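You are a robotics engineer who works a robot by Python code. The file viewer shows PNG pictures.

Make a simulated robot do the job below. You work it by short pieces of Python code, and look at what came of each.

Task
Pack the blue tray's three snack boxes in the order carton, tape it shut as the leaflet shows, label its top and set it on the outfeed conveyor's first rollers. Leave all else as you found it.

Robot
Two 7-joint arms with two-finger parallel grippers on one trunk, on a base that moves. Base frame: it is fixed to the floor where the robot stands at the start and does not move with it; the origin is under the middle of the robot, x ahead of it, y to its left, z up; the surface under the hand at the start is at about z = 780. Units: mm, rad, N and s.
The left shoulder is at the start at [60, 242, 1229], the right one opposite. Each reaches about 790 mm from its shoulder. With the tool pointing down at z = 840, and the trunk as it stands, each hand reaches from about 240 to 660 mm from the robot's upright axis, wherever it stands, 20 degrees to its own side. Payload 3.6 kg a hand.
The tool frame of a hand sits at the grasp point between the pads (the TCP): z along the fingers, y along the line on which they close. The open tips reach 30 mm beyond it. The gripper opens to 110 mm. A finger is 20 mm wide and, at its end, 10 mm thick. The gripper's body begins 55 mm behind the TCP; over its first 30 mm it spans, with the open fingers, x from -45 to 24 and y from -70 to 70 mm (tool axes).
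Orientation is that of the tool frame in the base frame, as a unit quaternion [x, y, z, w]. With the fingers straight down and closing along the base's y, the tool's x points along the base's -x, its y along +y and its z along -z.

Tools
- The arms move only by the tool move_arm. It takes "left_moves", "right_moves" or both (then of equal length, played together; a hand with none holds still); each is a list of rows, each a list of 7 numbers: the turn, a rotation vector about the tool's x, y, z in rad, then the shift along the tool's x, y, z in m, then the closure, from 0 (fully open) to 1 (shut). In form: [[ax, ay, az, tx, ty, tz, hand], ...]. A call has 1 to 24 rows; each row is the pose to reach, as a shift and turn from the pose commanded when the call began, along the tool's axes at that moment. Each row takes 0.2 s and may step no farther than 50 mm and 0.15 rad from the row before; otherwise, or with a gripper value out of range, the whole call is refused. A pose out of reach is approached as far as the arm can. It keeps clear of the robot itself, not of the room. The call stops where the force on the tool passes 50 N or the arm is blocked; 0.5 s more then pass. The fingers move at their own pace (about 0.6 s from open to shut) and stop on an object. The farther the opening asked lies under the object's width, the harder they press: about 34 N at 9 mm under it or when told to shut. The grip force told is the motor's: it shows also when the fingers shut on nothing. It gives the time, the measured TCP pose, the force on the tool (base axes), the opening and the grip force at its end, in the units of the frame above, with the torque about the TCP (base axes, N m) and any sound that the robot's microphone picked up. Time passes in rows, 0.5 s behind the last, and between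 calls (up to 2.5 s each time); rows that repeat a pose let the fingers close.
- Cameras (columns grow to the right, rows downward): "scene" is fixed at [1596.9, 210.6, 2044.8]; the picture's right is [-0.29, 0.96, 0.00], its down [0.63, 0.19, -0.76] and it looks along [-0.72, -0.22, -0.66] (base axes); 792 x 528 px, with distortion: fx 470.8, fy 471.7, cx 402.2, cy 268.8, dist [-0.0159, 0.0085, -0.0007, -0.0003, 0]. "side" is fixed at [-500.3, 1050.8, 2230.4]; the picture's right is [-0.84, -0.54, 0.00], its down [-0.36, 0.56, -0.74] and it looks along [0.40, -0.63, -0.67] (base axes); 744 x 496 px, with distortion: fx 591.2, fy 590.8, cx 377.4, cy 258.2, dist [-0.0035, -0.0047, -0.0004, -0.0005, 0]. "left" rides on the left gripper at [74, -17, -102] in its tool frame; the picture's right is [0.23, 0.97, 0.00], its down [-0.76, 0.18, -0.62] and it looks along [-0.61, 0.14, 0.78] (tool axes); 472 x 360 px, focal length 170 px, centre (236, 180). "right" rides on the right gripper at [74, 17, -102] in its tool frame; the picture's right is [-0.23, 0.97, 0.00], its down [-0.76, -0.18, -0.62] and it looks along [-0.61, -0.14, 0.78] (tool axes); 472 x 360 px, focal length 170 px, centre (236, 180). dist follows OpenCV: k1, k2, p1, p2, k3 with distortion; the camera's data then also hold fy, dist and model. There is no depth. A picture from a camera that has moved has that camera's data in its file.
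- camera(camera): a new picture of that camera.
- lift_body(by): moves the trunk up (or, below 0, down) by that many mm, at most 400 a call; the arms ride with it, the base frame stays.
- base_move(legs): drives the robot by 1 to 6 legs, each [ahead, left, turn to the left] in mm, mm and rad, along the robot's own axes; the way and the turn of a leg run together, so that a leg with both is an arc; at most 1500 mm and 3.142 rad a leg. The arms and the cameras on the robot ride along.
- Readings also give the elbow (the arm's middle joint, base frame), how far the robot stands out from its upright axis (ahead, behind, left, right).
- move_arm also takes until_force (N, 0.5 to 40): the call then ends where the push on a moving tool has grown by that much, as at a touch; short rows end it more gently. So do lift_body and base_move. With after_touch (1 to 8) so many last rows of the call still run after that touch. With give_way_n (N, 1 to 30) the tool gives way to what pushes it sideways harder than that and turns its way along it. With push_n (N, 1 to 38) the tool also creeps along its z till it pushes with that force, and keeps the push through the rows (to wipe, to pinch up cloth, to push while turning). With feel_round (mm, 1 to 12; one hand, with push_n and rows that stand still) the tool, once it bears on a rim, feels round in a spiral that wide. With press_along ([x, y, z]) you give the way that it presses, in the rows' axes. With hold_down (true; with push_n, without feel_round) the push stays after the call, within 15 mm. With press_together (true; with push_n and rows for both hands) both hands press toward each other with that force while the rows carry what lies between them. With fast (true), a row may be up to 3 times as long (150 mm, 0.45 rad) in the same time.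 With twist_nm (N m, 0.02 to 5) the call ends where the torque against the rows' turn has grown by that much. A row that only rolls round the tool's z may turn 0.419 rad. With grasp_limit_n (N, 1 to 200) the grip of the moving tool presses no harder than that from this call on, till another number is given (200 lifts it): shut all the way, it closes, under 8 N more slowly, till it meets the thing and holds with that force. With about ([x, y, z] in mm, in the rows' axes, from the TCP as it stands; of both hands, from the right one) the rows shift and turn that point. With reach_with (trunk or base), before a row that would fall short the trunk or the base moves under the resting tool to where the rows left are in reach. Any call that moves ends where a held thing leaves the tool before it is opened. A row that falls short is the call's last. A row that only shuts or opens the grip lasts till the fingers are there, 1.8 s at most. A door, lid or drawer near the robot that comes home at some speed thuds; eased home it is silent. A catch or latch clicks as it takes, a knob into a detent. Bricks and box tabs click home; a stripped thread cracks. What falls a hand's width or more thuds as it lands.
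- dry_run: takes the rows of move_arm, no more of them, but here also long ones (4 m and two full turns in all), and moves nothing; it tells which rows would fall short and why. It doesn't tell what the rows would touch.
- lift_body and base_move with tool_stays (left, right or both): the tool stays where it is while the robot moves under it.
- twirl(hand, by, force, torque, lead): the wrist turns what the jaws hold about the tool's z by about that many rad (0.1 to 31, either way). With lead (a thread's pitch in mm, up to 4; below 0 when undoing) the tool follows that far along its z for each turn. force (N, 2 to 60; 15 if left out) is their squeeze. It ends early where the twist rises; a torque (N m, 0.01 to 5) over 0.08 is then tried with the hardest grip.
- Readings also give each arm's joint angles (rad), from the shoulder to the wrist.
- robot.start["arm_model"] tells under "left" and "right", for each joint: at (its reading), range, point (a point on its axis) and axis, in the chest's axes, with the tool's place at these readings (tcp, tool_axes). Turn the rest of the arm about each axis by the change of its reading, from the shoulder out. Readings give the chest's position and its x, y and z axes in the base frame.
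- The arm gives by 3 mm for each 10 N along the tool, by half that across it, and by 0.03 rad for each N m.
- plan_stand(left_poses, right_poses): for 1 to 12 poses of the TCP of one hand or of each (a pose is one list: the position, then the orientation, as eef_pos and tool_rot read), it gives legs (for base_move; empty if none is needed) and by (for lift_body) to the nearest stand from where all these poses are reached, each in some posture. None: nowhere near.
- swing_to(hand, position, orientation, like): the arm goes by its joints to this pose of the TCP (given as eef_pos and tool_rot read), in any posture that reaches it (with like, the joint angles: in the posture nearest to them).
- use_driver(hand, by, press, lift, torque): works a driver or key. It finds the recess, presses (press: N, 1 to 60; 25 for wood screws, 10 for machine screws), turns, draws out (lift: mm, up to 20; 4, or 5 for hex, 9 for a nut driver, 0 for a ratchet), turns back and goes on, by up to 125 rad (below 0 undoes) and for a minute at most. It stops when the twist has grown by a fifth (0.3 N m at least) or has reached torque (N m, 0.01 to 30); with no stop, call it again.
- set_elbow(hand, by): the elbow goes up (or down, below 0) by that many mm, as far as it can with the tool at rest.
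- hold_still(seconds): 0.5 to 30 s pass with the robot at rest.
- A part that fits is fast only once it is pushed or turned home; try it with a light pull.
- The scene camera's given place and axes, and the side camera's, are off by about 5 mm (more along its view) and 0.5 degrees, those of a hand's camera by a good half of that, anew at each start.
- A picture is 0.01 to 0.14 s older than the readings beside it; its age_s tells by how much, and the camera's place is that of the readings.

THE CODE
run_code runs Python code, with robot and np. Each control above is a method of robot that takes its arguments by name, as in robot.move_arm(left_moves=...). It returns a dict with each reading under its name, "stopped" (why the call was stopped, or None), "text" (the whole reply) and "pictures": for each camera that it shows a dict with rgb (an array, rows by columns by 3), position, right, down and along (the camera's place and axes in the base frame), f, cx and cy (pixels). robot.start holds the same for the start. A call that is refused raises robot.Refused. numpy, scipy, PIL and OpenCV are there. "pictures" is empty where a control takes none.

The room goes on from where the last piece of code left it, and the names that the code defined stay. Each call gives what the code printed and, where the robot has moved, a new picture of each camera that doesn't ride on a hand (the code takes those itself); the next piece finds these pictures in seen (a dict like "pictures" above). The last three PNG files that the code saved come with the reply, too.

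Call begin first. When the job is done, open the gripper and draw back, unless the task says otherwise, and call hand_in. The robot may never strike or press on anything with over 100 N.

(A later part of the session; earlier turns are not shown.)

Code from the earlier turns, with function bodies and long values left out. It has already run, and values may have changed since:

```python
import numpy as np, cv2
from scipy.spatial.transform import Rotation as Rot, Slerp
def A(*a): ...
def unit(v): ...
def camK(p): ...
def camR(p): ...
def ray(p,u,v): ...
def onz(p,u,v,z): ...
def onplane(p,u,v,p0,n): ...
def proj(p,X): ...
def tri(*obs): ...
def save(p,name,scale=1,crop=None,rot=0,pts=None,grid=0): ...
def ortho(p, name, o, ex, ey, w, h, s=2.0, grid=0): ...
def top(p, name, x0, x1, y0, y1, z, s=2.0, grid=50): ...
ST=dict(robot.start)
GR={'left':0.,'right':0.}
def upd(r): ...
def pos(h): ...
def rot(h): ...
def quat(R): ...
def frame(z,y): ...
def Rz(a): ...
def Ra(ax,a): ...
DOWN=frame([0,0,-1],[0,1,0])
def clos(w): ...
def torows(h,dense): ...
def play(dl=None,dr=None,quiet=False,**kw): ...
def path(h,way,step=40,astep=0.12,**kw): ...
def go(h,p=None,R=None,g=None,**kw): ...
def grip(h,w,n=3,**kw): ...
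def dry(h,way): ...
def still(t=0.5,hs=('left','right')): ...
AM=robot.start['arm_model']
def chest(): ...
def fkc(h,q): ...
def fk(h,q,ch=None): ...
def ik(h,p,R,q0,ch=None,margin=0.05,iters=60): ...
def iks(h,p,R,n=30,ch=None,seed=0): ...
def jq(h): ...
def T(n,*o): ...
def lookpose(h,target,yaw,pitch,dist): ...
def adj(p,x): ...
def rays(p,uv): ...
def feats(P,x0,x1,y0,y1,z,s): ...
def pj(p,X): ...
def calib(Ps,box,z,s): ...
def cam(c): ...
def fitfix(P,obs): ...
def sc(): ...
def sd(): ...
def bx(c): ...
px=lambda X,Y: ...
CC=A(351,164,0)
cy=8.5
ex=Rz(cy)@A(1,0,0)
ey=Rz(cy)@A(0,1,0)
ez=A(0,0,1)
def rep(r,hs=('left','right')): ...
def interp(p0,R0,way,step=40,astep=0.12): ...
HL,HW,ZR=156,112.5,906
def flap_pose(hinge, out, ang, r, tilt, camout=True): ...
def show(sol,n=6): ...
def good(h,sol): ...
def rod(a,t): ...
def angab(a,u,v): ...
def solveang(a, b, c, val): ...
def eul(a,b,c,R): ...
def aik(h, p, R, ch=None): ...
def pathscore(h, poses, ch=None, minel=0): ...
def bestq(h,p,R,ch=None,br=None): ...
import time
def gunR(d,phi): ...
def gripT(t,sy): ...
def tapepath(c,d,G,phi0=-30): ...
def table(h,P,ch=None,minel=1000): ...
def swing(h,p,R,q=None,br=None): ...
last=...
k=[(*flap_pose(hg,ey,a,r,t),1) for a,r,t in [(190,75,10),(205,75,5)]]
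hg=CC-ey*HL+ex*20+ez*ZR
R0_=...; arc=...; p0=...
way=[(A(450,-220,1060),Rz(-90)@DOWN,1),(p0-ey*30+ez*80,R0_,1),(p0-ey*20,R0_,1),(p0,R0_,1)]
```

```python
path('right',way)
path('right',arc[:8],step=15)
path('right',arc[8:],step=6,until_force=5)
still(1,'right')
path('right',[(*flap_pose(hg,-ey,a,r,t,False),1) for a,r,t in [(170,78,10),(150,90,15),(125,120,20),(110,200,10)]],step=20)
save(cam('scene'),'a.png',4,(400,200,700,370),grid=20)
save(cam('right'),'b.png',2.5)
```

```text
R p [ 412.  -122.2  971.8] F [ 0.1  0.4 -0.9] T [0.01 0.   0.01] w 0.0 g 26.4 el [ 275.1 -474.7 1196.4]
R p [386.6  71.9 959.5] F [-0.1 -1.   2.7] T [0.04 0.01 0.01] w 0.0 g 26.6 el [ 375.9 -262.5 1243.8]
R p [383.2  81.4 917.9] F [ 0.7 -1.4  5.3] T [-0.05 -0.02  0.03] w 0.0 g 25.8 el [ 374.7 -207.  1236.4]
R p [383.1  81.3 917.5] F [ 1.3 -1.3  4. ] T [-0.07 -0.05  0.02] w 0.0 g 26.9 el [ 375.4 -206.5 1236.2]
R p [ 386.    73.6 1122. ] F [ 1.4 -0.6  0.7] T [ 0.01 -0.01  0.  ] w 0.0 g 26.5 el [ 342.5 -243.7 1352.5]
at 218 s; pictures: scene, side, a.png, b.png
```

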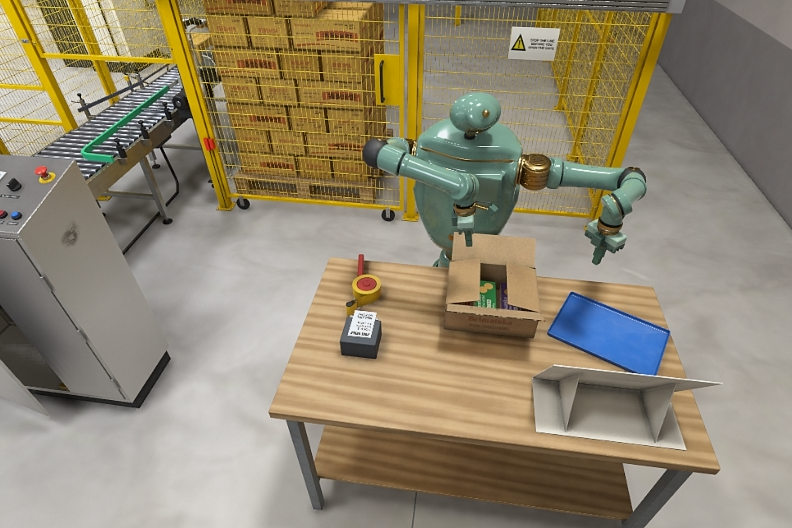

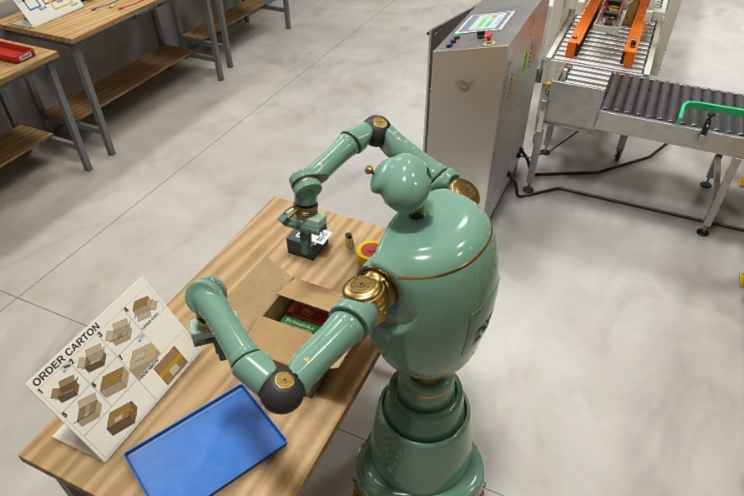

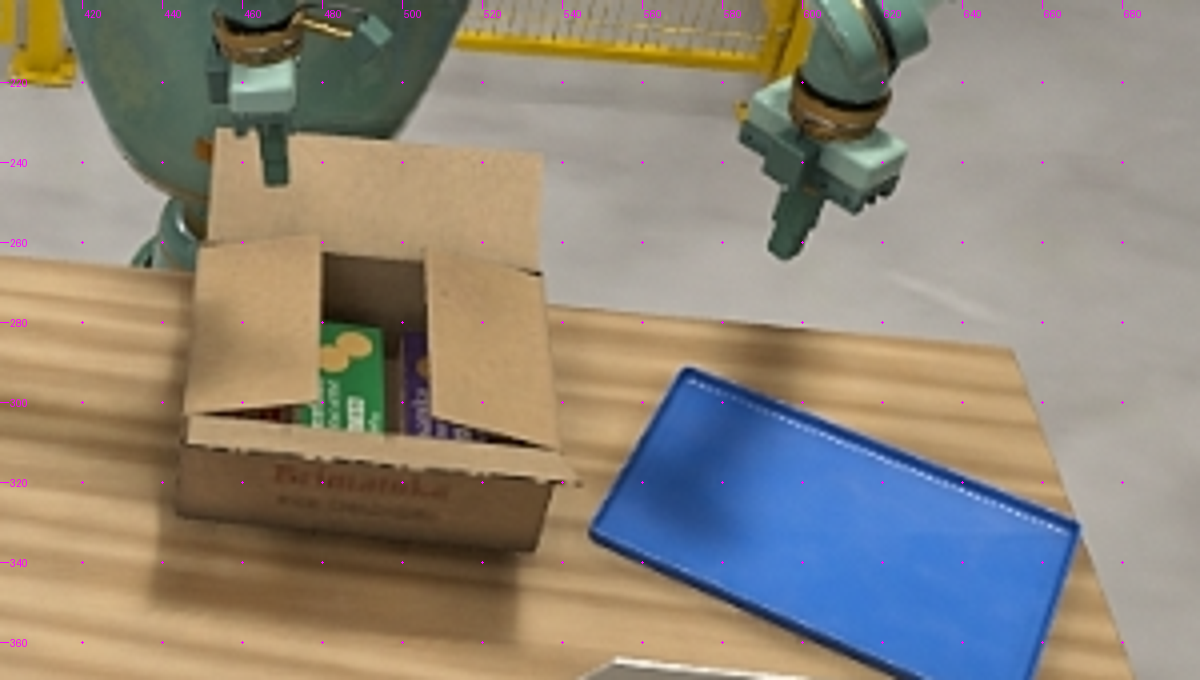

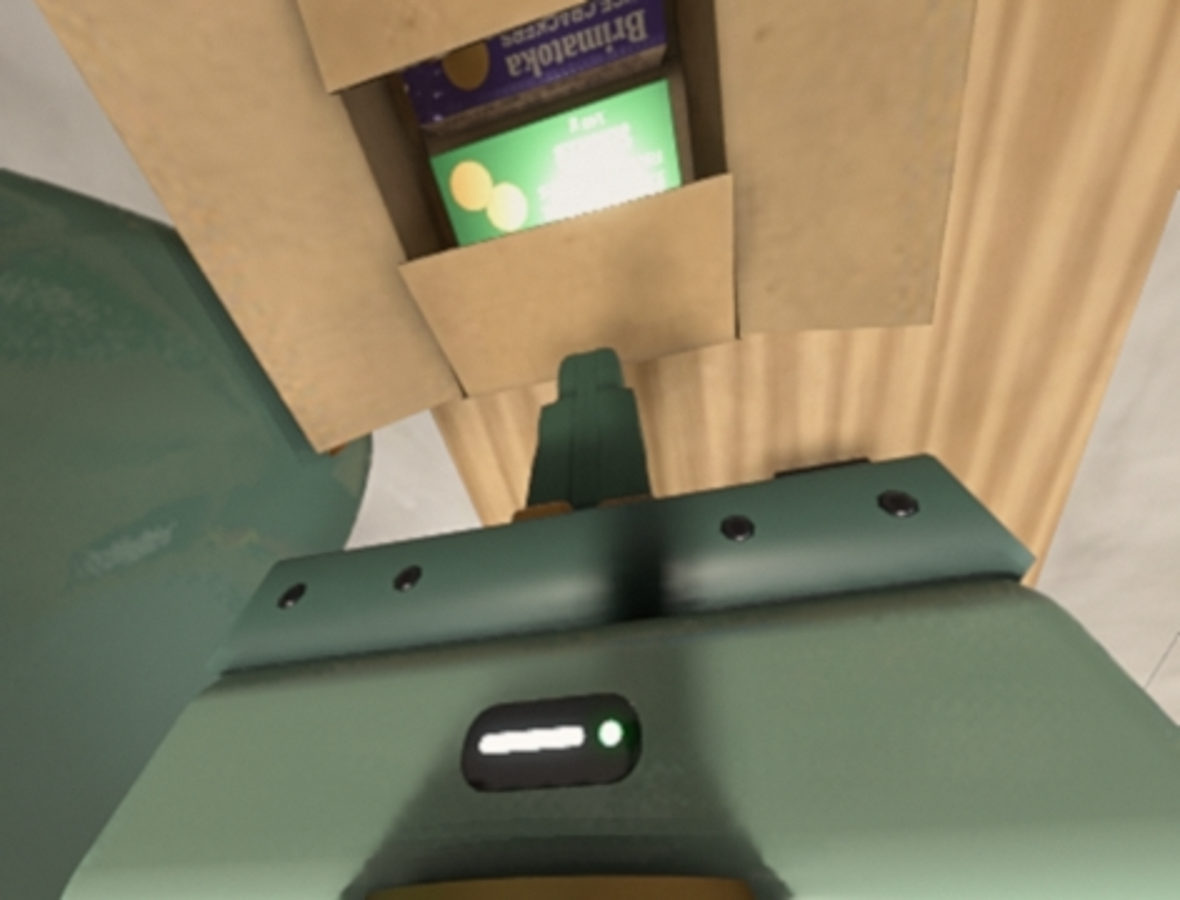

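```python
def gposes(c,d,G,pts):
    out=[]
    for s,z,ph in pts:
        Rg=gunR(d,ph); o=c+d*s+ez*z; out.append((o+Rg@G[0],Rg@G[1]))
    return out
PS=lambda f0:[(-175,850,f0),(-168,918,f0),(-100,918,f0*0.6),(-50,918,0),(0,918,0)]
PE=[(0,918,0),(0,918,20),(50,918,30),(110,918,45),(168,918,55),(168,836,55),(168,836,40),(168,836,25)]
print(ST['chest position'],ST['chest axes'][0],ST['trunk travel left (down, up)'])
ch0=chest()
for t,sy in ((0,1),(0,-1),(35,1),(35,-1)):
  G=gripT(t,sy)
  for psi in (180,165):
   d=Rz(psi)@A(1,0,0)
   for nm,pts,cxs in (('S',PS(-30),(330,370,410)),('E',PE,(480,540,600))):
    out=[]
    for dz in (0,80,160):
      ch=(ch0[0]+A(0,0,dz),ch0[1])
      for cx in cxs:
        for cy_ in (-200,-120,-40):
          s=pathscore('right',gposes(A(cx,cy_,0),d,G,pts),ch,1000)
          out.append((float(round(s.max(),2)),s.round(2).tolist(),dz,cx,cy_))
    print(t,sy,psi,nm,[o[1:] for o in sorted(out,reverse=True)[:4]])
```

```text
[44.6, -0.1, 1212.7] [0.9922, -0.0001, -0.1244] [-329.0, 434.0]
0 1 180 S [([-9.0, -9.0], 160, 410, -40), ([-9.0, -9.0], 160, 410, -120), ([-9.0, -9.0], 160, 410, -200), ([-9.0, -9.0], 160, 370, -40)]
0 1 180 E [([0.45, -9.0], 160, 540, -120), ([0.43, -9.0], 160, 540, -40), ([0.37, -0.21], 160, 480, -120), ([0.34, -0.17], 160, 480, -40)]
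0 1 165 S [([0.1, 0.1], 0, 330, -120), ([0.06, 0.06], 0, 330, -40), ([-9.0, -9.0], 160, 410, -40), ([-9.0, -9.0], 160, 410, -120)]
0 1 165 E [([0.52, -0.09], 160, 600, -40), ([0.49, -9.0], 160, 600, -200), ([0.47, -9.0], 160, 600, -120), ([0.42, -0.17], 160, 540, -40)]
0 -1 180 S [([-9.0, -9.0], 160, 410, -40), ([-9.0, -9.0], 160, 410, -120), ([-9.0, -9.0], 160, 410, -200), ([-9.0, -9.0], 160, 370, -40)]
0 -1 180 E [([0.19, 0.56], 160, 540, -200), ([0.18, 0.48], 160, 480, -200), ([0.45, 0.46], 160, 540, -120), ([0.43, 0.43], 160, 540, -40)]
0 -1 165 S [([0.1, 0.1], 0, 330, -120), ([0.06, 0.06], 0, 330, -40), ([-9.0, -9.0], 160, 410, -40), ([-9.0, -9.0], 160, 410, -120)]
0 -1 165 E [([0.48, 0.52], 160, 600, -40), ([0.49, 0.49], 160, 600, -200), ([0.47, 0.47], 160, 600, -120), ([0.42, 0.42], 160, 540, -40)]
35 1 180 S [([-9.0, -9.0], 160, 410, -40), ([-9.0, -9.0], 160, 410, -120), ([-9.0, -9.0], 160, 410, -200), ([-9.0, -9.0], 160, 370, -40)]
35 1 180 E [([0.17, -0.09], 160, 540, -200), ([0.1, -9.0], 160, 480, -200), ([0.09, 0.09], 160, 540, -40), ([0.09, 0.09], 160, 540, -120)]
35 1 165 S [([-9.0, -9.0], 160, 410, -40), ([-9.0, -9.0], 160, 410, -120), ([-9.0, -9.0], 160, 410, -200), ([-9.0, -9.0], 160, 370, -40)]
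35 1 165 E [([0.26, -0.2], 160, 600, -40), ([0.15, 0.07], 160, 600, -120), ([0.15, -0.21], 160, 540, -40), ([0.07, -9.0], 160, 480, -40)]
35 -1 180 S [([-9.0, -9.0], 160, 410, -40), ([-9.0, -9.0], 160, 410, -120), ([-9.0, -9.0], 160, 410, -200), ([-9.0, -9.0], 160, 370, -40)]
35 -1 180 E [([0.17, 0.17], 160, 540, -200), ([0.1, 0.1], 160, 480, -200), ([0.09, 0.09], 160, 540, -40), ([0.09, 0.09], 160, 540, -120)]
35 -1 165 S [([-9.0, -9.0], 160, 410, -40), ([-9.0, -9.0], 160, 410, -120), ([-9.0, -9.0], 160, 410, -200), ([-9.0, -9.0], 160, 370, -40)]
35 -1 165 E [([0.26, -0.2], 160, 600, -40), ([0.15, 0.06], 160, 600, -120), ([0.15, -0.21], 160, 540, -40), ([0.07, -9.0], 160, 480, -40)]
at 218 s; pictures: none, as the robot has not moved
```

```python
src=r'''
def trunkd(X,ch):
    c,C=ch; ctr=c+C@A(0,0,-80); ax_=A(160,190,290)
    Y=(X-ctr)@C; k=np.linalg.norm(Y/ax_,axis=-1); d1=(1-1/k)*np.linalg.norm(Y,axis=-1)
    o=c+C@A(0,0,-380)
    d2=np.hypot(np.maximum(np.hypot(X[...,0]-o[0],X[...,1]-o[1])-120,0),np.maximum(X[...,2]-o[2],0))
    return np.minimum(d1,d2)
def armm(h,p,R,ch,minel=1000):
    q,m,el,W=aik(h,p,R,ch)
    if m.max()<-5: return q,m,el,W
    S=ch[0]+ch[1]@A(AM[h]['point'][1])
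    tt=np.linspace(0,1,5)[:,None,None]
    fo=el[None]*(1-tt)+W*tt; up=S*0.4+el*0.6
    cl=np.minimum(trunkd(fo,ch).min(0)-45,trunkd(up,ch)-40)
    cl=np.minimum(cl,min(trunkd(np.array([p-R[:,2]*90,p,p+R@A(74,0,-102)]),ch)-A(70,30,25)))
    m=np.minimum(m,cl[None]/100.); m=np.where(el[None,:,2]>minel,m,-9)
    return q,m,el,W
def pscore(h,poses,ch,minel=1000):
    best=None; qp=None
    for p,R in poses:
        q,m,el,W=armm(h,p,R,ch,minel)
        if best is None: best=m
        else:
            d=np.nan_to_num(np.abs(q[:,:,None,:]-qp[:,None,:,:]).max(-1),nan=9)
            best=np.minimum(m,np.where(d<0.7,best[:,None,:],-9).max(-1))
        qp=q
        if best.max()<-0.3: break
    return best.max(1)
'''
open('/workdir/h5.py','w').write(src); exec(src)
t0=time.time(); RS={}
PSl=[(-175,850,-30),(-168,918,-30),(-130,918,-22),(-90,918,-14),(-50,918,-7),(0,918,0)]
PEl=[(0,918,0),(0,918,15),(40,918,27),(80,918,38),(120,918,47),(168,918,55),(168,836,55),(168,836,40),(168,836,25)]
for t in (0,35):
  G=gripT(t,-1)
  for psi in (105,120,135,150,165):
   d=Rz(psi)@A(1,0,0)
   for nm,pts,cxs in (('S',PSl,(350,420,490)),('E',PEl,(480,550,620))):
    out=[]
    for dz in (0,120,240):
      ch=(ch0[0]+A(0,0,dz),ch0[1])
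      for cx in cxs:
        for cy_ in (-280,-190,-100,-10,80):
          s=pscore('right',gposes(A(cx,cy_,0),d,G,pts),ch)
          out.append((float(round(s.max(),2)),int(s.argmax()),dz,cx,cy_))
    RS[t,psi,nm]=out
    print(t,psi,nm,sorted(out,reverse=True)[:6])
print(time.time()-t0)
```

```text
0 105 S [(0.79, 1, 240, 490, -10), (0.71, 1, 240, 490, -100), (0.62, 1, 240, 420, -10), (0.61, 1, 240, 420, 80), (0.58, 1, 240, 490, 80), (0.54, 1, 240, 420, -100)]
0 105 E [(0.6, 0, 120, 620, -280), (0.43, 1, 240, 550, -280), (0.42, 0, 0, 620, -190), (0.42, 0, 0, 620, -280), (0.41, 1, 240, 480, -280), (0.41, 0, 120, 550, -280)]
0 120 S [(0.74, 1, 240, 420, 80), (0.64, 1, 240, 420, -10), (0.62, 0, 120, 490, 80), (0.51, 1, 240, 350, -10), (0.5, 0, 240, 420, -100), (0.46, 1, 240, 350, 80)]
0 120 E [(0.73, 1, 240, 550, -280), (0.65, 1, 240, 620, -280), (0.61, 0, 120, 620, -190), (0.52, 0, 120, 620, -280), (0.45, 1, 240, 550, -190), (0.4, 0, 120, 550, -190)]
0 135 S [(0.66, 1, 240, 350, 80), (0.54, 0, 240, 350, -10), (0.51, 1, 120, 490, 80), (0.46, 0, 0, 490, 80), (0.45, 0, 120, 420, 80), (0.33, 0, 0, 490, -10)]
0 135 E [(0.7, 1, 240, 620, -190), (0.69, 1, 240, 550, -280), (0.68, 1, 240, 620, -280), (0.61, 0, 120, 620, -100), (0.52, 1, 240, 550, -190), (0.45, 1, 120, 620, -190)]
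0 150 S [(0.34, 0, 120, 350, 80), (0.32, 0, 0, 420, 80), (0.23, 0, 120, 350, -10), (0.23, 0, 120, 350, -100), (0.22, 0, 0, 420, -10), (0.21, 0, 0, 420, -100)]
0 150 E [(0.69, 1, 240, 550, -280), (0.68, 1, 240, 550, -190), (0.62, 1, 240, 620, -100), (0.62, 1, 240, 480, -280), (0.46, 1, 240, 620, -10), (0.44, 1, 120, 620, -100)]
0 165 S [(0.27, 0, 0, 350, -190), (0.23, 0, 0, 350, 80), (0.15, 0, 0, 350, -100), (0.14, 0, 0, 350, -10), (-9.0, 0, 240, 490, 80), (-9.0, 0, 240, 490, -10)]
0 165 E [(0.74, 1, 240, 480, -280), (0.62, 1, 240, 550, -190), (0.59, 1, 240, 480, -190), (0.58, 1, 240, 550, -100), (0.5, 1, 120, 620, 80), (0.47, 0, 120, 620, -10)]
35 105 S [(0.6, 0, 240, 490, 80), (0.56, 0, 240, 490, -10), (0.47, 0, 240, 490, -100), (0.45, 0, 240, 420, 80), (0.43, 0, 120, 490, 80), (0.35, 0, 240, 490, -190)]
35 105 E [(0.4, 0, 0, 620, -280), (0.36, 0, 120, 620, -280), (0.31, 0, 120, 550, -280), (0.27, 0, 240, 480, -280), (0.23, 0, 240, 550, -280), (0.21, 0, 0, 550, -280)]
35 120 S [(0.69, 0, 240, 490, 80), (0.56, 0, 240, 420, 80), (0.56, 0, 120, 490, 80), (0.5, 0, 0, 490, 80), (0.41, 0, 240, 490, -10), (0.39, 0, 240, 420, -10)]
35 120 E [(0.53, 0, 240, 620, -280), (0.45, 0, 240, 550, -280), (0.39, 0, 120, 620, -280), (0.37, 0, 120, 620, -190), (0.35, 0, 0, 620, -190), (0.25, 0, 0, 620, -280)]
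35 135 S [(0.55, 0, 0, 490, 80), (0.41, 0, 240, 350, 80), (0.4, 0, 0, 490, -10), (0.37, 0, 120, 420, 80), (0.3, 0, 0, 420, 80), (0.26, 0, 240, 350, -10)]
35 135 E [(0.57, 0, 240, 620, -190), (0.52, 0, 240, 620, -280), (0.26, 0, 240, 620, -100), (0.21, 0, 240, 550, -280), (0.19, 0, 120, 620, -100), (0.18, 0, 120, 620, -280)]
35 150 S [(0.39, 0, 0, 420, 80), (0.25, 0, 0, 420, -10), (0.23, 0, 120, 350, 80), (0.16, 0, 0, 350, 80), (0.08, 0, 120, 350, -10), (0.03, 0, 120, 350, -100)]
35 150 E [(0.48, 0, 240, 620, -190), (0.32, 0, 240, 620, -10), (0.29, 0, 240, 620, -100), (0.17, 1, 240, 620, -280), (0.11, 0, 120, 620, 80), (0.11, 0, 120, 620, -190)]
35 165 S [(0.27, 0, 0, 350, 80), (0.14, 0, 0, 350, -10), (-9.0, 0, 240, 490, 80), (-9.0, 0, 240, 490, -10), (-9.0, 0, 240, 490, -100), (-9.0, 0, 240, 490, -190)]
35 165 E [(0.48, 0, 240, 620, -100), (0.4, 1, 240, 550, -280), (0.34, 0, 240, 620, -10), (0.33, 1, 240, 550, -190), (0.29, 1, 240, 480, -280), (0.19, 1, 240, 480, -190)]
10.417501449584961
at 218 s; pictures: none, as the robot has not moved
```

```python
t0=time.time(); RS={}
PA=[(-175,850,-35),(-168,918,-35),(-130,918,-25),(-90,918,-14),(-50,918,-7),(0,918,0),(0,918,15),(40,918,27),(80,918,38),(120,918,47),(168,918,55),(168,836,55),(168,836,40),(168,836,25)]
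for t in (0,35):
 for sy in (1,-1):
  G=gripT(t,sy)
  for psi in (30,45,60,75,90):
    d=Rz(psi)@A(1,0,0); out=[]
    for dz in (0,120,240):
      ch=(ch0[0]+A(0,0,dz),ch0[1])
      for cx in (380,440,500,560):
        for cy_ in (-100,0,100,200):
          s=pscore('left',gposes(A(cx,cy_,0),d,G,PA),ch)
          out.append((float(round(s.max(),2)),int(s.argmax()),dz,cx,cy_))
    RS[t,sy,psi]=out
    print(t,sy,psi,[o for o in sorted(out,reverse=True)[:6] if o[0]>0])
print(time.time()-t0)
```

```text
0 1 30 []
0 1 45 []
0 1 60 [(0.15, 0, 0, 560, 100), (0.08, 0, 0, 560, 0), (0.01, 0, 120, 500, 100)]
0 1 75 [(0.3, 0, 120, 500, 200), (0.25, 0, 0, 560, 200), (0.16, 0, 0, 560, 100), (0.13, 0, 0, 500, 100), (0.07, 0, 120, 500, 100), (0.06, 0, 120, 560, 100)]
0 1 90 [(0.27, 0, 0, 560, 200), (0.22, 0, 120, 500, 200), (0.14, 0, 120, 560, 200), (0.14, 0, 120, 440, 200), (0.06, 0, 0, 500, 200)]
0 -1 30 []
0 -1 45 []
0 -1 60 [(0.15, 0, 0, 560, 100), (0.08, 1, 0, 560, 0), (0.01, 0, 120, 500, 100)]
0 -1 75 [(0.3, 0, 120, 500, 200), (0.25, 0, 0, 560, 200), (0.16, 1, 0, 560, 100), (0.11, 1, 0, 500, 100), (0.07, 0, 120, 500, 100), (0.06, 0, 120, 560, 100)]
0 -1 90 [(0.27, 1, 0, 560, 200), (0.22, 0, 120, 500, 200), (0.14, 0, 120, 560, 200), (0.14, 0, 120, 440, 200), (0.06, 1, 0, 500, 200)]
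35 1 30 []
35 1 45 []
35 1 60 []
35 1 75 [(0.09, 0, 0, 500, 200)]
35 1 90 [(0.08, 0, 0, 500, 200), (0.05, 0, 0, 560, 200)]
35 -1 30 []
35 -1 45 []
35 -1 60 []
35 -1 75 [(0.12, 0, 0, 500, 200)]
35 -1 90 [(0.08, 0, 0, 500, 200), (0.05, 0, 0, 560, 200), (0.03, 0, 120, 500, 200)]
8.67251992225647
at 218 s; pictures: none, as the robot has not moved
```

```python
def holdpose(c,d,s,lat,az,tilt,sy=1,z=909):
    # fingertips at s along the seam, lat to the left; the hand leans by tilt toward azimuth az (from the travel way, ccw)
    n=np.cross(ez,d); tip=c+d*s+n*lat+ez*z; o=Rz(az)@d
    zt=-o*np.sin(np.radians(tilt))-ez*np.cos(np.radians(tilt)); R=frame(zt,sy*np.cross(ez,o)); return tip-30*zt,R
PSl=[(-175,850,-35),(-168,918,-35),(-130,918,-25),(-90,918,-14),(-50,918,-7),(0,918,0)]
for t in (0,35):
  G=gripT(t,-1)
  for psi in (30,45,60,75):
   d=Rz(psi)@A(1,0,0)
   for nm,pts,cxs,cys in (('S',PSl,(440,500,560,620),(-50,30,110,190)),('E',PEl,(380,440,500,560),(-130,-50,30,110,190))):
    out=[]
    for dz in (0,120,240):
      ch=(ch0[0]+A(0,0,dz),ch0[1])
      for cx in cxs:
        for cy_ in cys:
          c=A(cx,cy_,0)
          s=pscore('left',gposes(c,d,G,pts),ch)
          if s.max()<0.1: continue
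          hp=holdpose(c,d,70,0,-90,45) if nm=='S' else holdpose(c,d,-100,-40,-110,30)
          hs=max(pscore('right',[(hp[0],hp[1]@np.diag([k,k,1]))],ch).max() for k in(1,-1))
          out.append((float(round(min(s.max(),hs),2)),float(round(s.max(),2)),int(s.argmax()),dz,cx,cy_))
    print(t,psi,nm,sorted(out,reverse=True)[:5])
```

```text
0 30 S [(-9.0, 0.82, 1, 240, 620, 110), (-9.0, 0.77, 1, 240, 620, 190), (-9.0, 0.66, 1, 240, 560, 190), (-9.0, 0.59, 1, 240, 620, 30), (-9.0, 0.57, 1, 240, 560, 110)]
0 30 E [(0.23, 0.23, 0, 0, 440, -50), (0.21, 0.21, 0, 0, 380, -130)]
0 45 S [(-9.0, 0.77, 1, 240, 620, 190), (-9.0, 0.66, 1, 240, 560, 190), (-9.0, 0.55, 0, 120, 620, 110), (-9.0, 0.54, 1, 240, 620, 110), (-9.0, 0.45, 0, 120, 620, 30)]
0 45 E [(0.61, 0.61, 1, 120, 440, -130), (0.57, 0.57, 0, 0, 500, -130), (0.41, 0.41, 0, 120, 440, -50), (0.4, 0.4, 1, 0, 440, -130), (0.37, 0.37, 0, 0, 500, -50)]
0 60 S [(-9.0, 0.58, 0, 120, 620, 190), (-9.0, 0.53, 1, 240, 560, 190), (-9.0, 0.47, 1, 240, 620, 190), (-9.0, 0.45, 0, 0, 620, 110), (-9.0, 0.43, 0, 120, 560, 110)]
0 60 E [(0.58, 0.58, 0, 120, 500, -50), (0.54, 0.54, 1, 240, 380, 30), (0.47, 0.47, 0, 120, 500, -130), (0.47, 0.47, 0, 120, 440, -130), (0.46, 0.46, 1, 240, 380, -50)]
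0 75 S [(-9.0, 0.44, 0, 0, 620, 190), (-9.0, 0.41, 0, 120, 560, 190), (-9.0, 0.36, 0, 120, 620, 190), (-9.0, 0.3, 0, 120, 500, 190), (-9.0, 0.27, 0, 0, 560, 190)]
0 75 E [(0.54, 0.54, 1, 120, 500, -50), (0.5, 0.54, 1, 240, 440, -50), (0.46, 0.47, 1, 240, 380, 110), (0.45, 0.45, 0, 120, 500, 30), (0.4, 0.4, 1, 240, 380, 30)]
35 30 S [(-9.0, 0.51, 0, 240, 620, 110), (-9.0, 0.49, 0, 240, 620, 30), (-9.0, 0.4, 0, 240, 620, 190), (-9.0, 0.29, 0, 240, 560, 190), (-9.0, 0.27, 0, 240, 620, -50)]
35 30 E []
35 45 S [(-9.0, 0.55, 0, 240, 620, 190), (-9.0, 0.47, 0, 240, 620, 110), (-9.0, 0.26, 0, 120, 620, 190), (-9.0, 0.26, 0, 120, 620, 30), (-9.0, 0.25, 0, 120, 620, 110)]
35 45 E [(0.49, 0.49, 0, 0, 440, -130), (0.27, 0.27, 0, 0, 440, -50), (0.12, 0.12, 0, 120, 380, -50), (0.12, 0.12, 0, 0, 380, -130), (0.11, 0.11, 0, 120, 380, -130)]
35 60 S [(-9.0, 0.48, 0, 120, 620, 190), (-9.0, 0.43, 0, 240, 560, 190), (-9.0, 0.41, 0, 0, 620, 190), (-9.0, 0.4, 0, 240, 620, 190), (-9.0, 0.22, 0, 120, 560, 110)]
35 60 E [(0.47, 0.47, 0, 0, 500, -50), (0.45, 0.45, 0, 120, 500, -50), (0.42, 0.42, 0, 120, 500, -130), (0.41, 0.41, 0, 0, 560, -130), (0.41, 0.41, 0, 0, 500, -130)]
35 75 S [(-9.0, 0.23, 0, 0, 620, 190), (-9.0, 0.23, 0, 0, 560, 190), (-9.0, 0.22, 0, 120, 560, 190), (-9.0, 0.19, 0, 120, 500, 190), (-9.0, 0.18, 0, 120, 620, 190)]
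35 75 E [(0.5, 0.5, 0, 240, 440, -50), (0.45, 0.45, 0, 120, 500, -50), (0.35, 0.35, 0, 120, 500, 30), (0.35, 0.35, 0, 0, 500, -50), (0.28, 0.28, 0, 240, 440, -130)]
at 218 s; pictures: none, as the robot has not moved
```

```python
def hsc(h,hp,ch): return max(pscore(h,[(hp[0],hp[1]@np.diag([k,k,1]))],ch).max() for k in(1,-1))
PSl=[(-178,850,-42),(-168,918,-42),(-140,918,-28),(-100,918,-14),(-50,918,-5),(10,918,5)]
PEl=[(10,918,5),(20,918,17),(50,918,29),(85,918,40),(125,918,49),(168,918,57),(168,836,57),(168,836,40),(168,836,25)]
for sy in (1,-1):
  G=gripT(30,sy)
  for nm,pts,psis,cxs,cys in (('S',PSl,(105,120,135),(380,430,480,530),(0,70,140)),('E',PEl,(150,165,180),(500,550,600,650),(-200,-130,-60,10))):
   for psi in psis:
    d=Rz(psi)@A(1,0,0); out=[]
    for dz in (0,120,200,280):
      ch=(ch0[0]+A(0,0,dz),ch0[1])
      for cx in cxs:
        for cy_ in cys:
          c=A(cx,cy_,0)
          s=pscore('right',gposes(c,d,G,pts),ch)
          if s.max()<0.1: continue
          hs=hsc('left',holdpose(c,d,70,0,0,40),ch) if nm=='S' else hsc('left',holdpose(c,d,85,-85,-90,25),ch)
          out.append((float(round(min(s.max(),hs),2)),s.round(2).tolist(),dz,cx,cy_))
    print(sy,psi,nm,sorted(out,reverse=True)[:4])
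```

```text
1 105 S [(0.46, [0.46, 0.0], 0, 530, 70), (0.31, [0.31, 0.27], 200, 430, 140), (0.31, [0.31, -0.0], 0, 530, 140), (0.31, [0.31, -0.03], 120, 480, 140)]
1 120 S [(0.23, [0.33, -0.0], 0, 430, 140), (0.19, [0.19, 0.06], 0, 480, 140), (0.16, [0.02, 0.16], 0, 530, 140), (0.14, [-0.06, 0.14], 0, 530, 70)]
1 135 S [(0.11, [-0.26, 0.11], 0, 480, 140)]
1 150 E [(-9.0, [0.44, 0.16], 200, 650, -200), (-9.0, [0.24, -0.13], 200, 650, -130), (-9.0, [0.19, -0.1], 120, 650, -200), (-9.0, [0.19, -9.0], 120, 650, -130)]
1 165 E [(0.34, [0.34, 0.19], 200, 600, -60), (0.2, [0.2, -0.41], 120, 650, 10), (0.18, [0.22, -0.03], 120, 650, -60), (0.13, [0.13, -9.0], 200, 500, -200)]
1 180 E [(0.5, [0.5, -9.0], 280, 500, -130), (0.38, [0.61, -9.0], 280, 550, -130), (0.38, [0.38, -0.11], 200, 600, -130), (0.34, [0.39, -9.0], 200, 550, -200)]
-1 105 S [(0.61, [0.61, -0.42], 200, 530, 0), (0.54, [0.54, -9.0], 120, 530, 70), (0.53, [0.53, 0.02], 280, 430, 70), (0.53, [0.53, -0.05], 200, 480, 70)]
-1 120 S [(0.56, [0.59, -9.0], 0, 530, 70), (0.49, [0.49, -9.0], 120, 480, 70), (0.47, [0.47, -0.21], 200, 430, 70), (0.45, [0.45, -0.1], 280, 380, 140)]
-1 135 S [(0.37, [0.37, -0.22], 200, 380, 140), (0.36, [0.48, -0.26], 120, 430, 140), (0.29, [0.29, -0.36], 120, 430, 70), (0.22, [0.43, -0.24], 0, 480, 140)]
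-1 150 E [(-9.0, [0.67, -0.46], 280, 650, -130), (-9.0, [0.53, -0.41], 200, 650, -60), (-9.0, [0.52, -0.13], 200, 650, -130), (-9.0, [0.45, -0.49], 280, 650, -60)]
-1 165 E [(0.39, [0.39, 0.19], 200, 600, -60), (0.23, [-9.0, 0.23], 200, 550, -130), (0.21, [0.1, 0.24], 200, 550, -200), (0.2, [0.2, -0.37], 120, 650, 10)]
-1 180 E [(0.53, [0.19, 0.53], 280, 500, -130), (0.51, [0.16, 0.51], 280, 550, -60), (0.4, [-0.07, 0.4], 200, 600, 10), (0.38, [0.38, 0.38], 200, 600, -130)]
at 218 s; pictures: none, as the robot has not moved
```

```python
src=r'''
def TB(a,b,z=0): return CC+ex*a+ey*b+ez*z
def base(): return A(ST['robot x, y, heading'])
def goto_base(p,hd,**kw):
    x,y,h=base(); dh=np.radians(hd)-h; dp=Rz(-np.degrees(h))@A(p[0]-x,p[1]-y,0)
    # arc leg: body-frame velocity constant
    if abs(dh)>1e-4:
        V=np.array([[np.sin(dh),-(1-np.cos(dh))],[1-np.cos(dh),np.sin(dh)]])/dh; v=np.linalg.solve(V,dp[:2])
    else: v=dp[:2]
    r=upd(robot.base_move(legs=[[float(v[0]),float(v[1]),float(dh)]],**kw)); rep(r); print('  base',base(),'aim',A(p)[:2],np.radians(hd)); return r
def both(wl,wr,step=40,astep=0.12,**kw):
    dl=[];dr=[]; pl,Rl,pr,Rr=pos('left'),rot('left'),pos('right'),rot('right')
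    for a,b in zip(wl,wr):
        n=max(len(interp(pl,Rl,[a],step,astep)),len(interp(pr,Rr,[b],step,astep)))
        for (p,R,w,out) in((pl,Rl,a,dl),(pr,Rr,b,dr)):
            q=p if w[0] is None else A(w[0]); Q=R if w[1] is None else w[1]; rv=Rot.from_matrix(R.T@Q).as_rotvec()
            g=w[2] if w[2] is not None else (out[-1][2] if out else None)
            for i in range(1,n+1): out.append((p+(q-p)*i/n,R@Rot.from_rotvec(rv*i/n).as_matrix(),g))
        pl,Rl,_=dl[-1]; pr,Rr,_=dr[-1]
    return play(dl,dr,**kw)
'''
open('/workdir/h6.py','w').write(src); exec(src)
Rs=Rz(cy-90)@DOWN
goto_base(TB(-440,-60),8.5)
both([(TB(0,215,1080),Rs,clos(80))],[(TB(0,-190,1080),Rs,clos(80))])
PL=cam('left'); PR=cam('right')
top(PL,'a.png',150,560,-80,420,906,2,20)
print(jq('left'),jq('right'))
```

```text
L p [ 176.8  564.6 1098.1] F [-0.3  0.4  0. ] T [-0.03  0.02  0.06] w 0.0 g 26.7 el [-101.5  596.3 1225.8]
R p [ 292.5  170.7 1121.8] F [0.  0.  0.8] T [-0.01 -0.01  0.  ] w 0.0 g 26.3 el [ 300.5 -146.5 1348.7]
  base [-72.7    39.1     0.152] aim [-75.298  39.623] 0.14835298641951802
L p [ 319.6  375.6 1080.6] F [-1.1  0.6 -0.1] T [-0.01 -0.03  0.  ] w 80.3 g 0.1 el [ 108.8  561.  1200.3]
R p [ 379.1  -23.7 1080.2] F [ 0.2 -0.6 -0.1] T [-0.01  0.02 -0.01] w 80.2 g 0.0 el [ 287.4 -289.8 1346. ]
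[ 1.588  0.983 -1.241  1.962 -2.368  2.292  1.707] [ 2.232  0.545 -2.046  1.908 -1.628  1.511 -0.812]
at 224 s; pictures: scene, side, a.png
```

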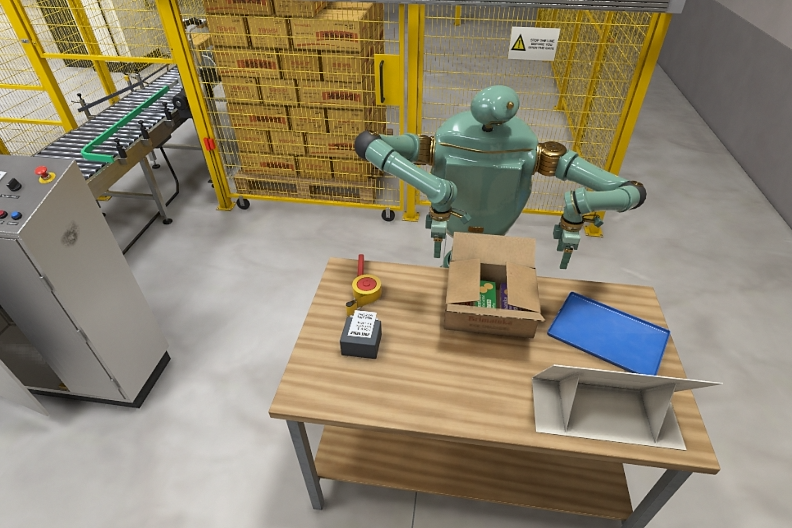

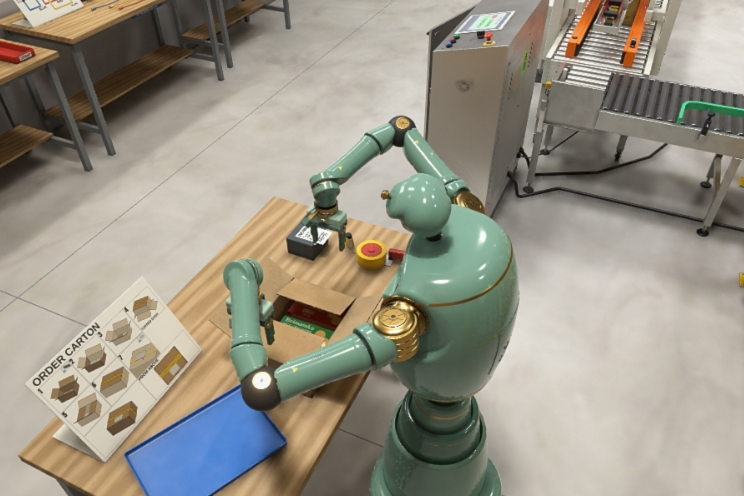

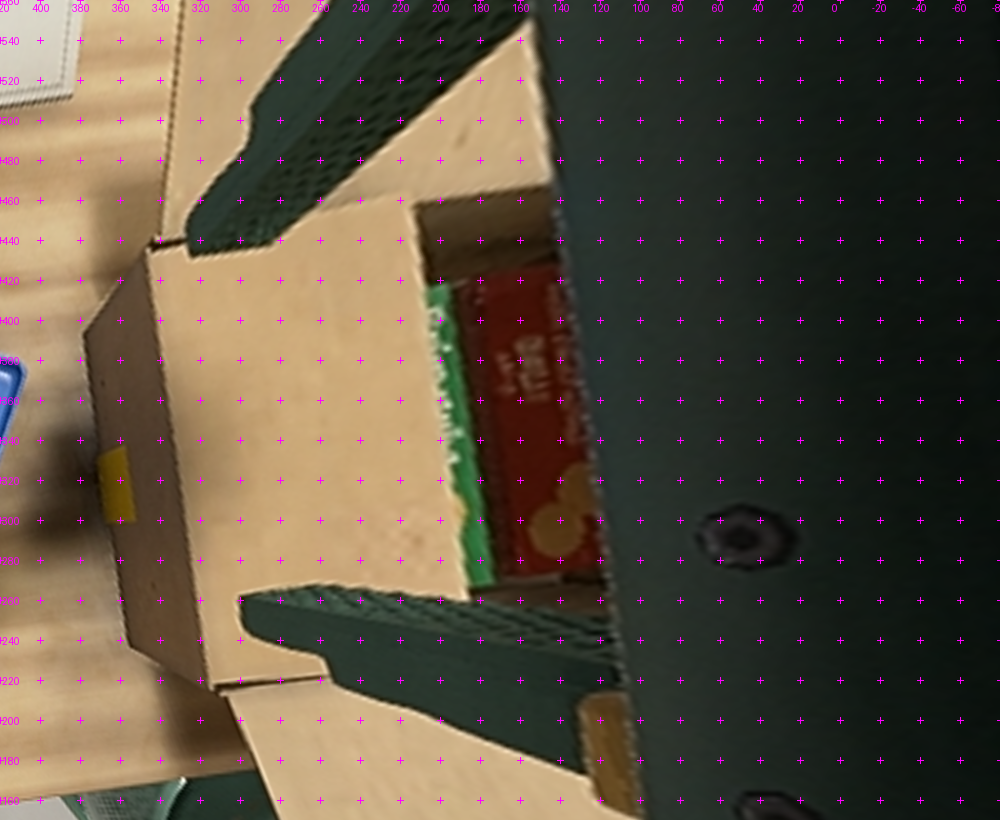

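```python
both([(TB(0,11+182,960),Rs,None)],[(TB(0,11-182,960),Rs,None)])
both([(TB(0,11+182,885),Rs,None)],[(TB(0,11-182,885),Rs,None)],until_force=5)
C0=TB(0,11); C1_=TB(10,-40)
def turnway(sgn,half,n=6):
    return [(C0+(C1_-C0)*k/n+Rz(45*k/n)@ey*sgn*half+ez*885,Rz(45*k/n)@Rs,None) for k in range(1,n+1)]
r=dry('left',turnway(1,166)); r=dry('right',turnway(-1,166))
```

```text
L p [323.2 353.9 960.7] F [-0.8  0.5 -0.3] T [0.   0.02 0.  ] w 80.3 g 0.0 el [ 110.3  551.2 1140.2]
R p [375.5  -5.5 960.2] F [ 0.  -0.4  0.6] T [0.04 0.01 0.02] w 80.2 g 0.1 el [ 320.4 -262.  1282.1]
L p [321.7 354.1 885.1] F [ 0.3  0.2 -0.2] T [ 0.01 -0.01 -0.01] w 80.3 g 0.1 el [  99.6  540.2 1103. ]
R p [378.   -4.6 885.8] F [ 0.1 -0.4  0.5] T [ 0.02  0.01 -0.02] w 80.2 g 0.0 el [ 330.2 -242.5 1236.1]
dry: every row is in reach
dry: every row is in reach
at 232 s; pictures: scene, side
```

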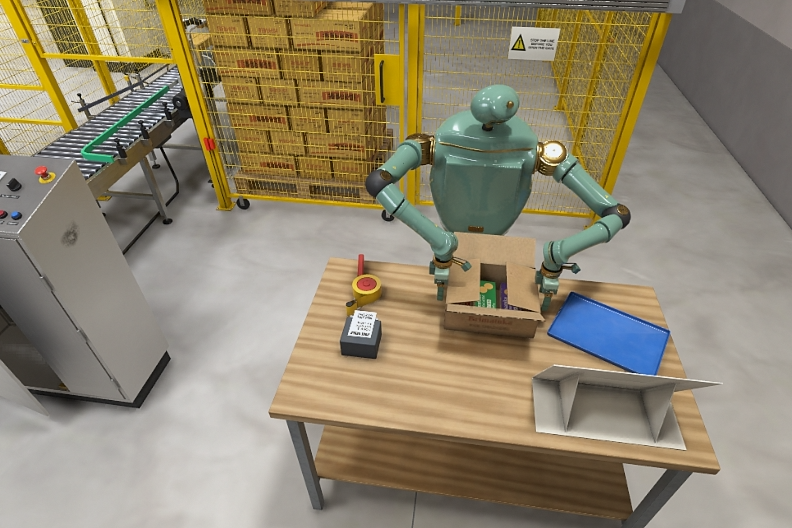

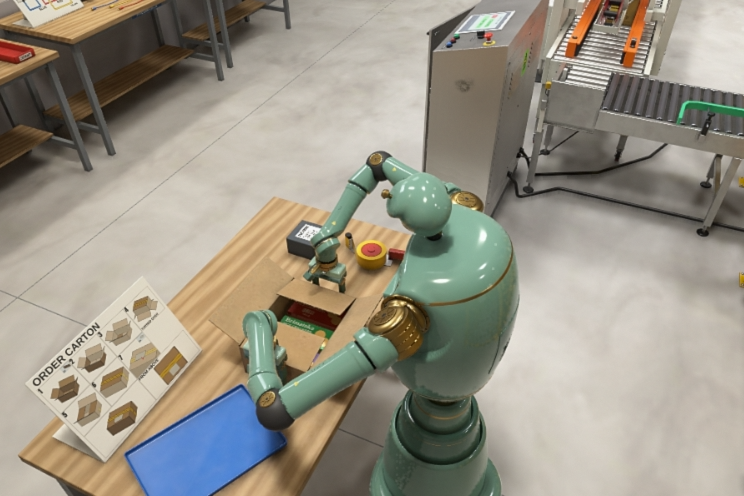

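```python
r=both([(TB(0,11+162,885),Rs,None)],[(TB(0,11-162,885),Rs,None)],step=3,until_force=6)
def tb(p): return A((p-CC)@ex,(p-CC)@ey,p[2])
print(tb(pos('left')),tb(pos('right')))
row=[0,0,0,0,0,0,GR['left']]
r=upd(robot.move_arm(left_moves=[row]*6,right_moves=[row]*6,push_n=10,press_together=True)); rep(r)
print(tb(pos('left')),tb(pos('right')))
```

```text
L p [325.1 341.5 885.1] F [ 1.3 -0.7 -0.3] T [ 0.01  0.02 -0.04] w 80.3 g 0.0 el [ 111.2  531.7 1103.2]
R p [374.7   6.5 885.6] F [ 0.  -1.2 -0.2] T [0.02 0.02 0.08] w 80.2 g 0.0 el [ 331.6 -233.6 1234. ]
  > stopped in row 7 (right hand): the force on the tool changed by as much as was asked; the commanded pose now lies on the row's line, as far along as the tool got
[  0.621 179.379 885.1  ] [   0.16  -159.273  885.6  ]
L p [325.1 341.4 885.1] F [-0.9 10.   1.9] T [-0.1  -0.03 -0.14] w 80.2 g 0.2 el [ 111.2  531.7 1103.2]
R p [374.4   6.9 885.6] F [  2.5 -11.8   2.1] T [0.11 0.02 0.1 ] w 80.0 g 0.1 el [ 331.6 -233.6 1234. ]
[  0.606 179.28  885.1  ] [  -0.078 -158.833  885.6  ]
at 237 s; pictures: scene, side
```

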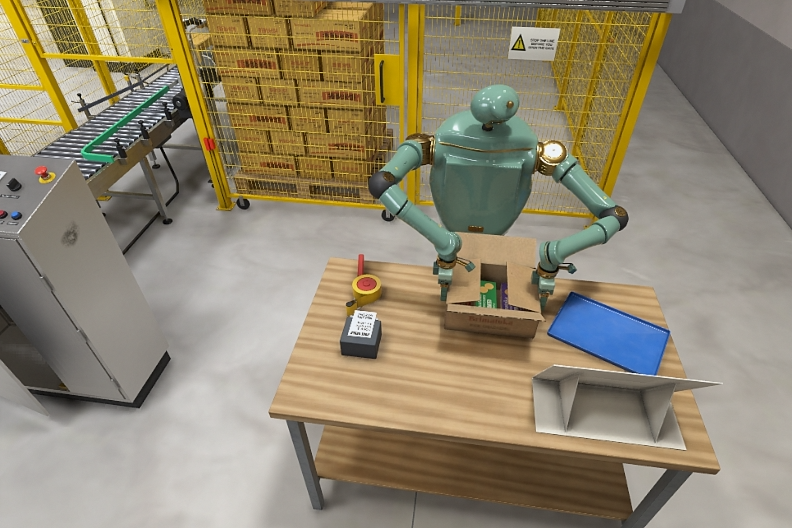

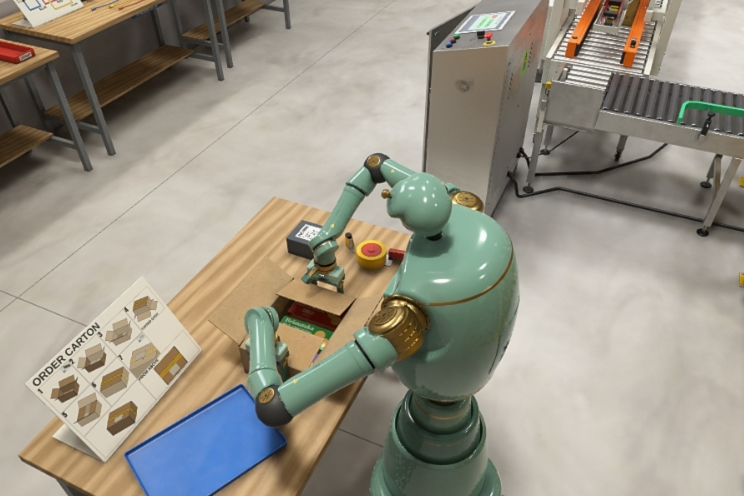

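```python
def carry(dp,yaw,n,push,extra=2):
    mid=(pos('left')+pos('right'))/2; ab=rot('right').T@(mid-pos('right')); a={}
    for h in('left','right'):
        R=rot(h); rows=[]
        for k in list(range(1,n+1))+[n]*extra:
            rows.append([float(x) for x in np.r_[R.T@A(0,0,np.radians(yaw)*k/n),R.T@A(dp)*k/n/1000,GR[h]]])
        a[h+'_moves']=rows
    r=upd(robot.move_arm(**a,push_n=push,press_together=True,about=[float(x) for x in ab])); rep(r); return r
mid=(pos('left')+pos('right'))/2
r=carry((C1_-mid)*A(1,1,0),45,18,10)
print(tb(pos('left')),tb(pos('right')))
```

```text
L p [232.9 228.5 883.4] F [-8.3  6.6 -1.7] T [ 0.12 -0.26 -0.25] w 80.3 g 0.2 el [ 118.1  489.8 1044.2]
R p [504.5  25.5 884.5] F [10.1 -5.7 -3.9] T [-0.06  0.13  0.01] w 80.3 g 0.3 el [ 335.5 -171.9 1204.3]
  > left hand out of reach, approached as far as the arm can: row 18 (row 18: joint 5, 7 at its end (1 is at the shoulder); short by 0.0 mm and 0.0 rad)
[-107.269   81.248  883.4  ] [ 131.342 -159.667  884.5  ]
at 243 s; pictures: scene, side
```

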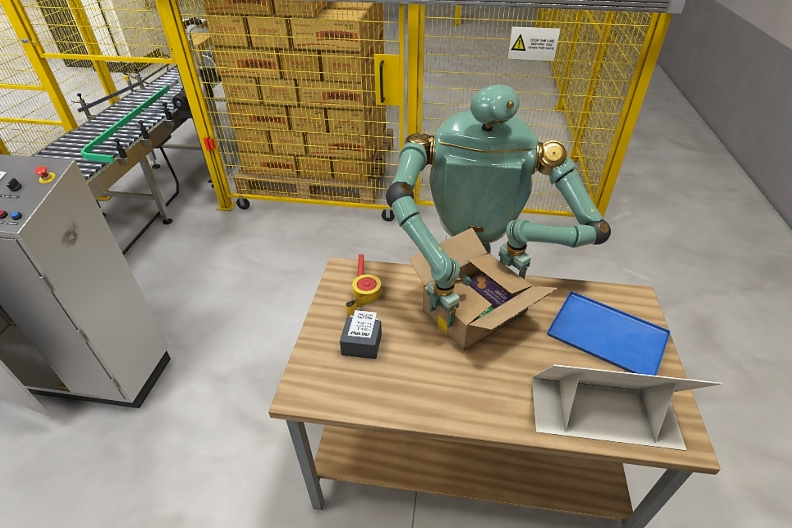

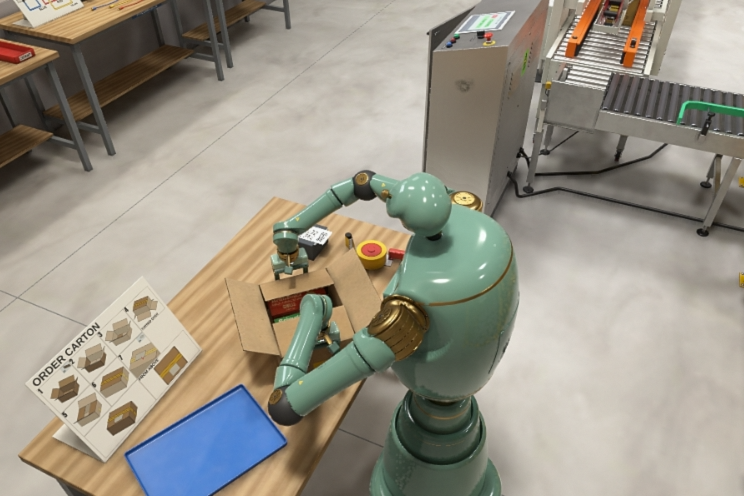

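```python
Cc=(pos('left')+pos('right'))/2*A(1,1,0); dd=unit((pos('left')-pos('right'))*A(1,1,0)); print(Cc,np.degrees(np.arctan2(dd[1],dd[0])))
print(jq('left'))
Rt=Ra(ey,-12)@rot('left')
r=both([(pos('left')+dd*15,None,None)],[(pos('right')-dd*15,None,None)],step=8)
way=[(pos('left')+dd*25+ez*60,Rt,None),(pos('left')+dd*60+ey*120+ez*150,Ra(ey,-20)@Rz(-30)@rot('left'),None)]
dry('left',way)
```

```text
[368.7 127.    0. ] 143.2247278329684
[ 0.951  0.684 -1.278  2.211 -2.889  2.154  2.998]
L p [224.1 238.3 885.8] F [ 0.3 -0.1 -0.3] T [ 0.06  0.01 -0.05] w 80.3 g 0.1 el [ 110.6  500.5 1047. ]
R p [514.6  20.7 884.2] F [-0.3  0.4  0. ] T [ 0.01  0.03 -0.02] w 80.3 g 0.1 el [ 337.9 -170.7 1200.4]
dry: left hand would fall short: row 1, 2 (row 1: joint 5, 7 at its end (1 is at the shoulder); short by 65.0 mm and 0.227 rad; the last pose is in reach with the trunk moved by 150.0 mm; with reach_with the robot looks for a place from which the rows are in reach)
at 246 s; pictures: scene, side
```

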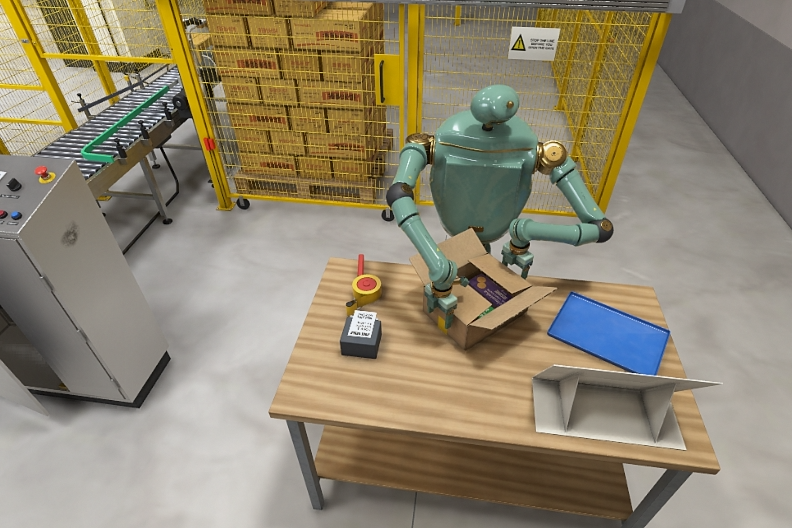

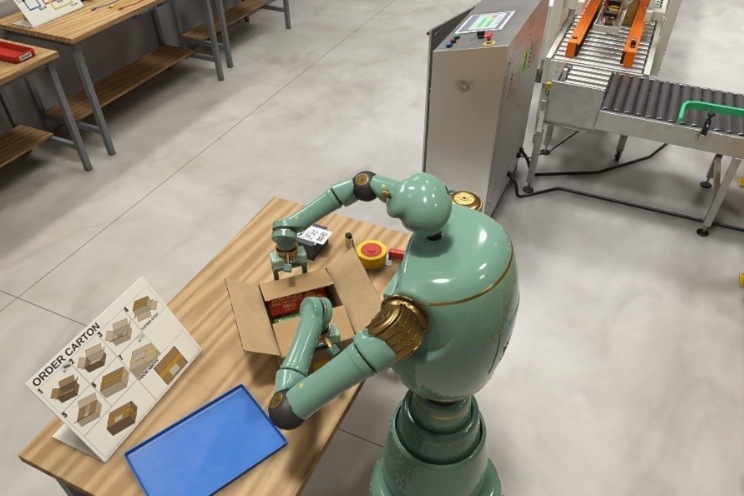

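```python
r=upd(robot.set_elbow(hand='left',by=150)); rep(r,'left'); print(jq('left'))
r=upd(robot.lift_body(by=130)); rep(r); print(jq('left'),ST['chest position'],ST['chest axes'][0])
```

```text
L p [224.3 238.2 885.9] F [ 0.2 -0.4 -1.1] T [ 0.   -0.01  0.02] w 80.3 g 0.0 el [ 110.6  500.5 1047. ]
  > left hand out of reach, approached as far as the arm can: row 1
[ 0.937  0.723 -1.265  2.244 -2.875  2.149  2.995]
L p [ 222.8  236.  1013.6] F [-0.4  0.2  0.8] T [ 0.02 -0.01  0.01] w 80.3 g 0.1 el [  87.1  490.  1177.3]
R p [ 514.2   20.4 1013.6] F [-0.5 -0.7  0.5] T [0.01 0.01 0.01] w 80.3 g 0.0 el [ 304.4 -152.3 1307.8]
[ 0.876  0.695 -1.241  2.155 -2.859  2.133  2.937] [-59.3, 42.4, 1344.6] [0.9876, 0.151, -0.0441]
at 251 s; pictures: scene, side
```

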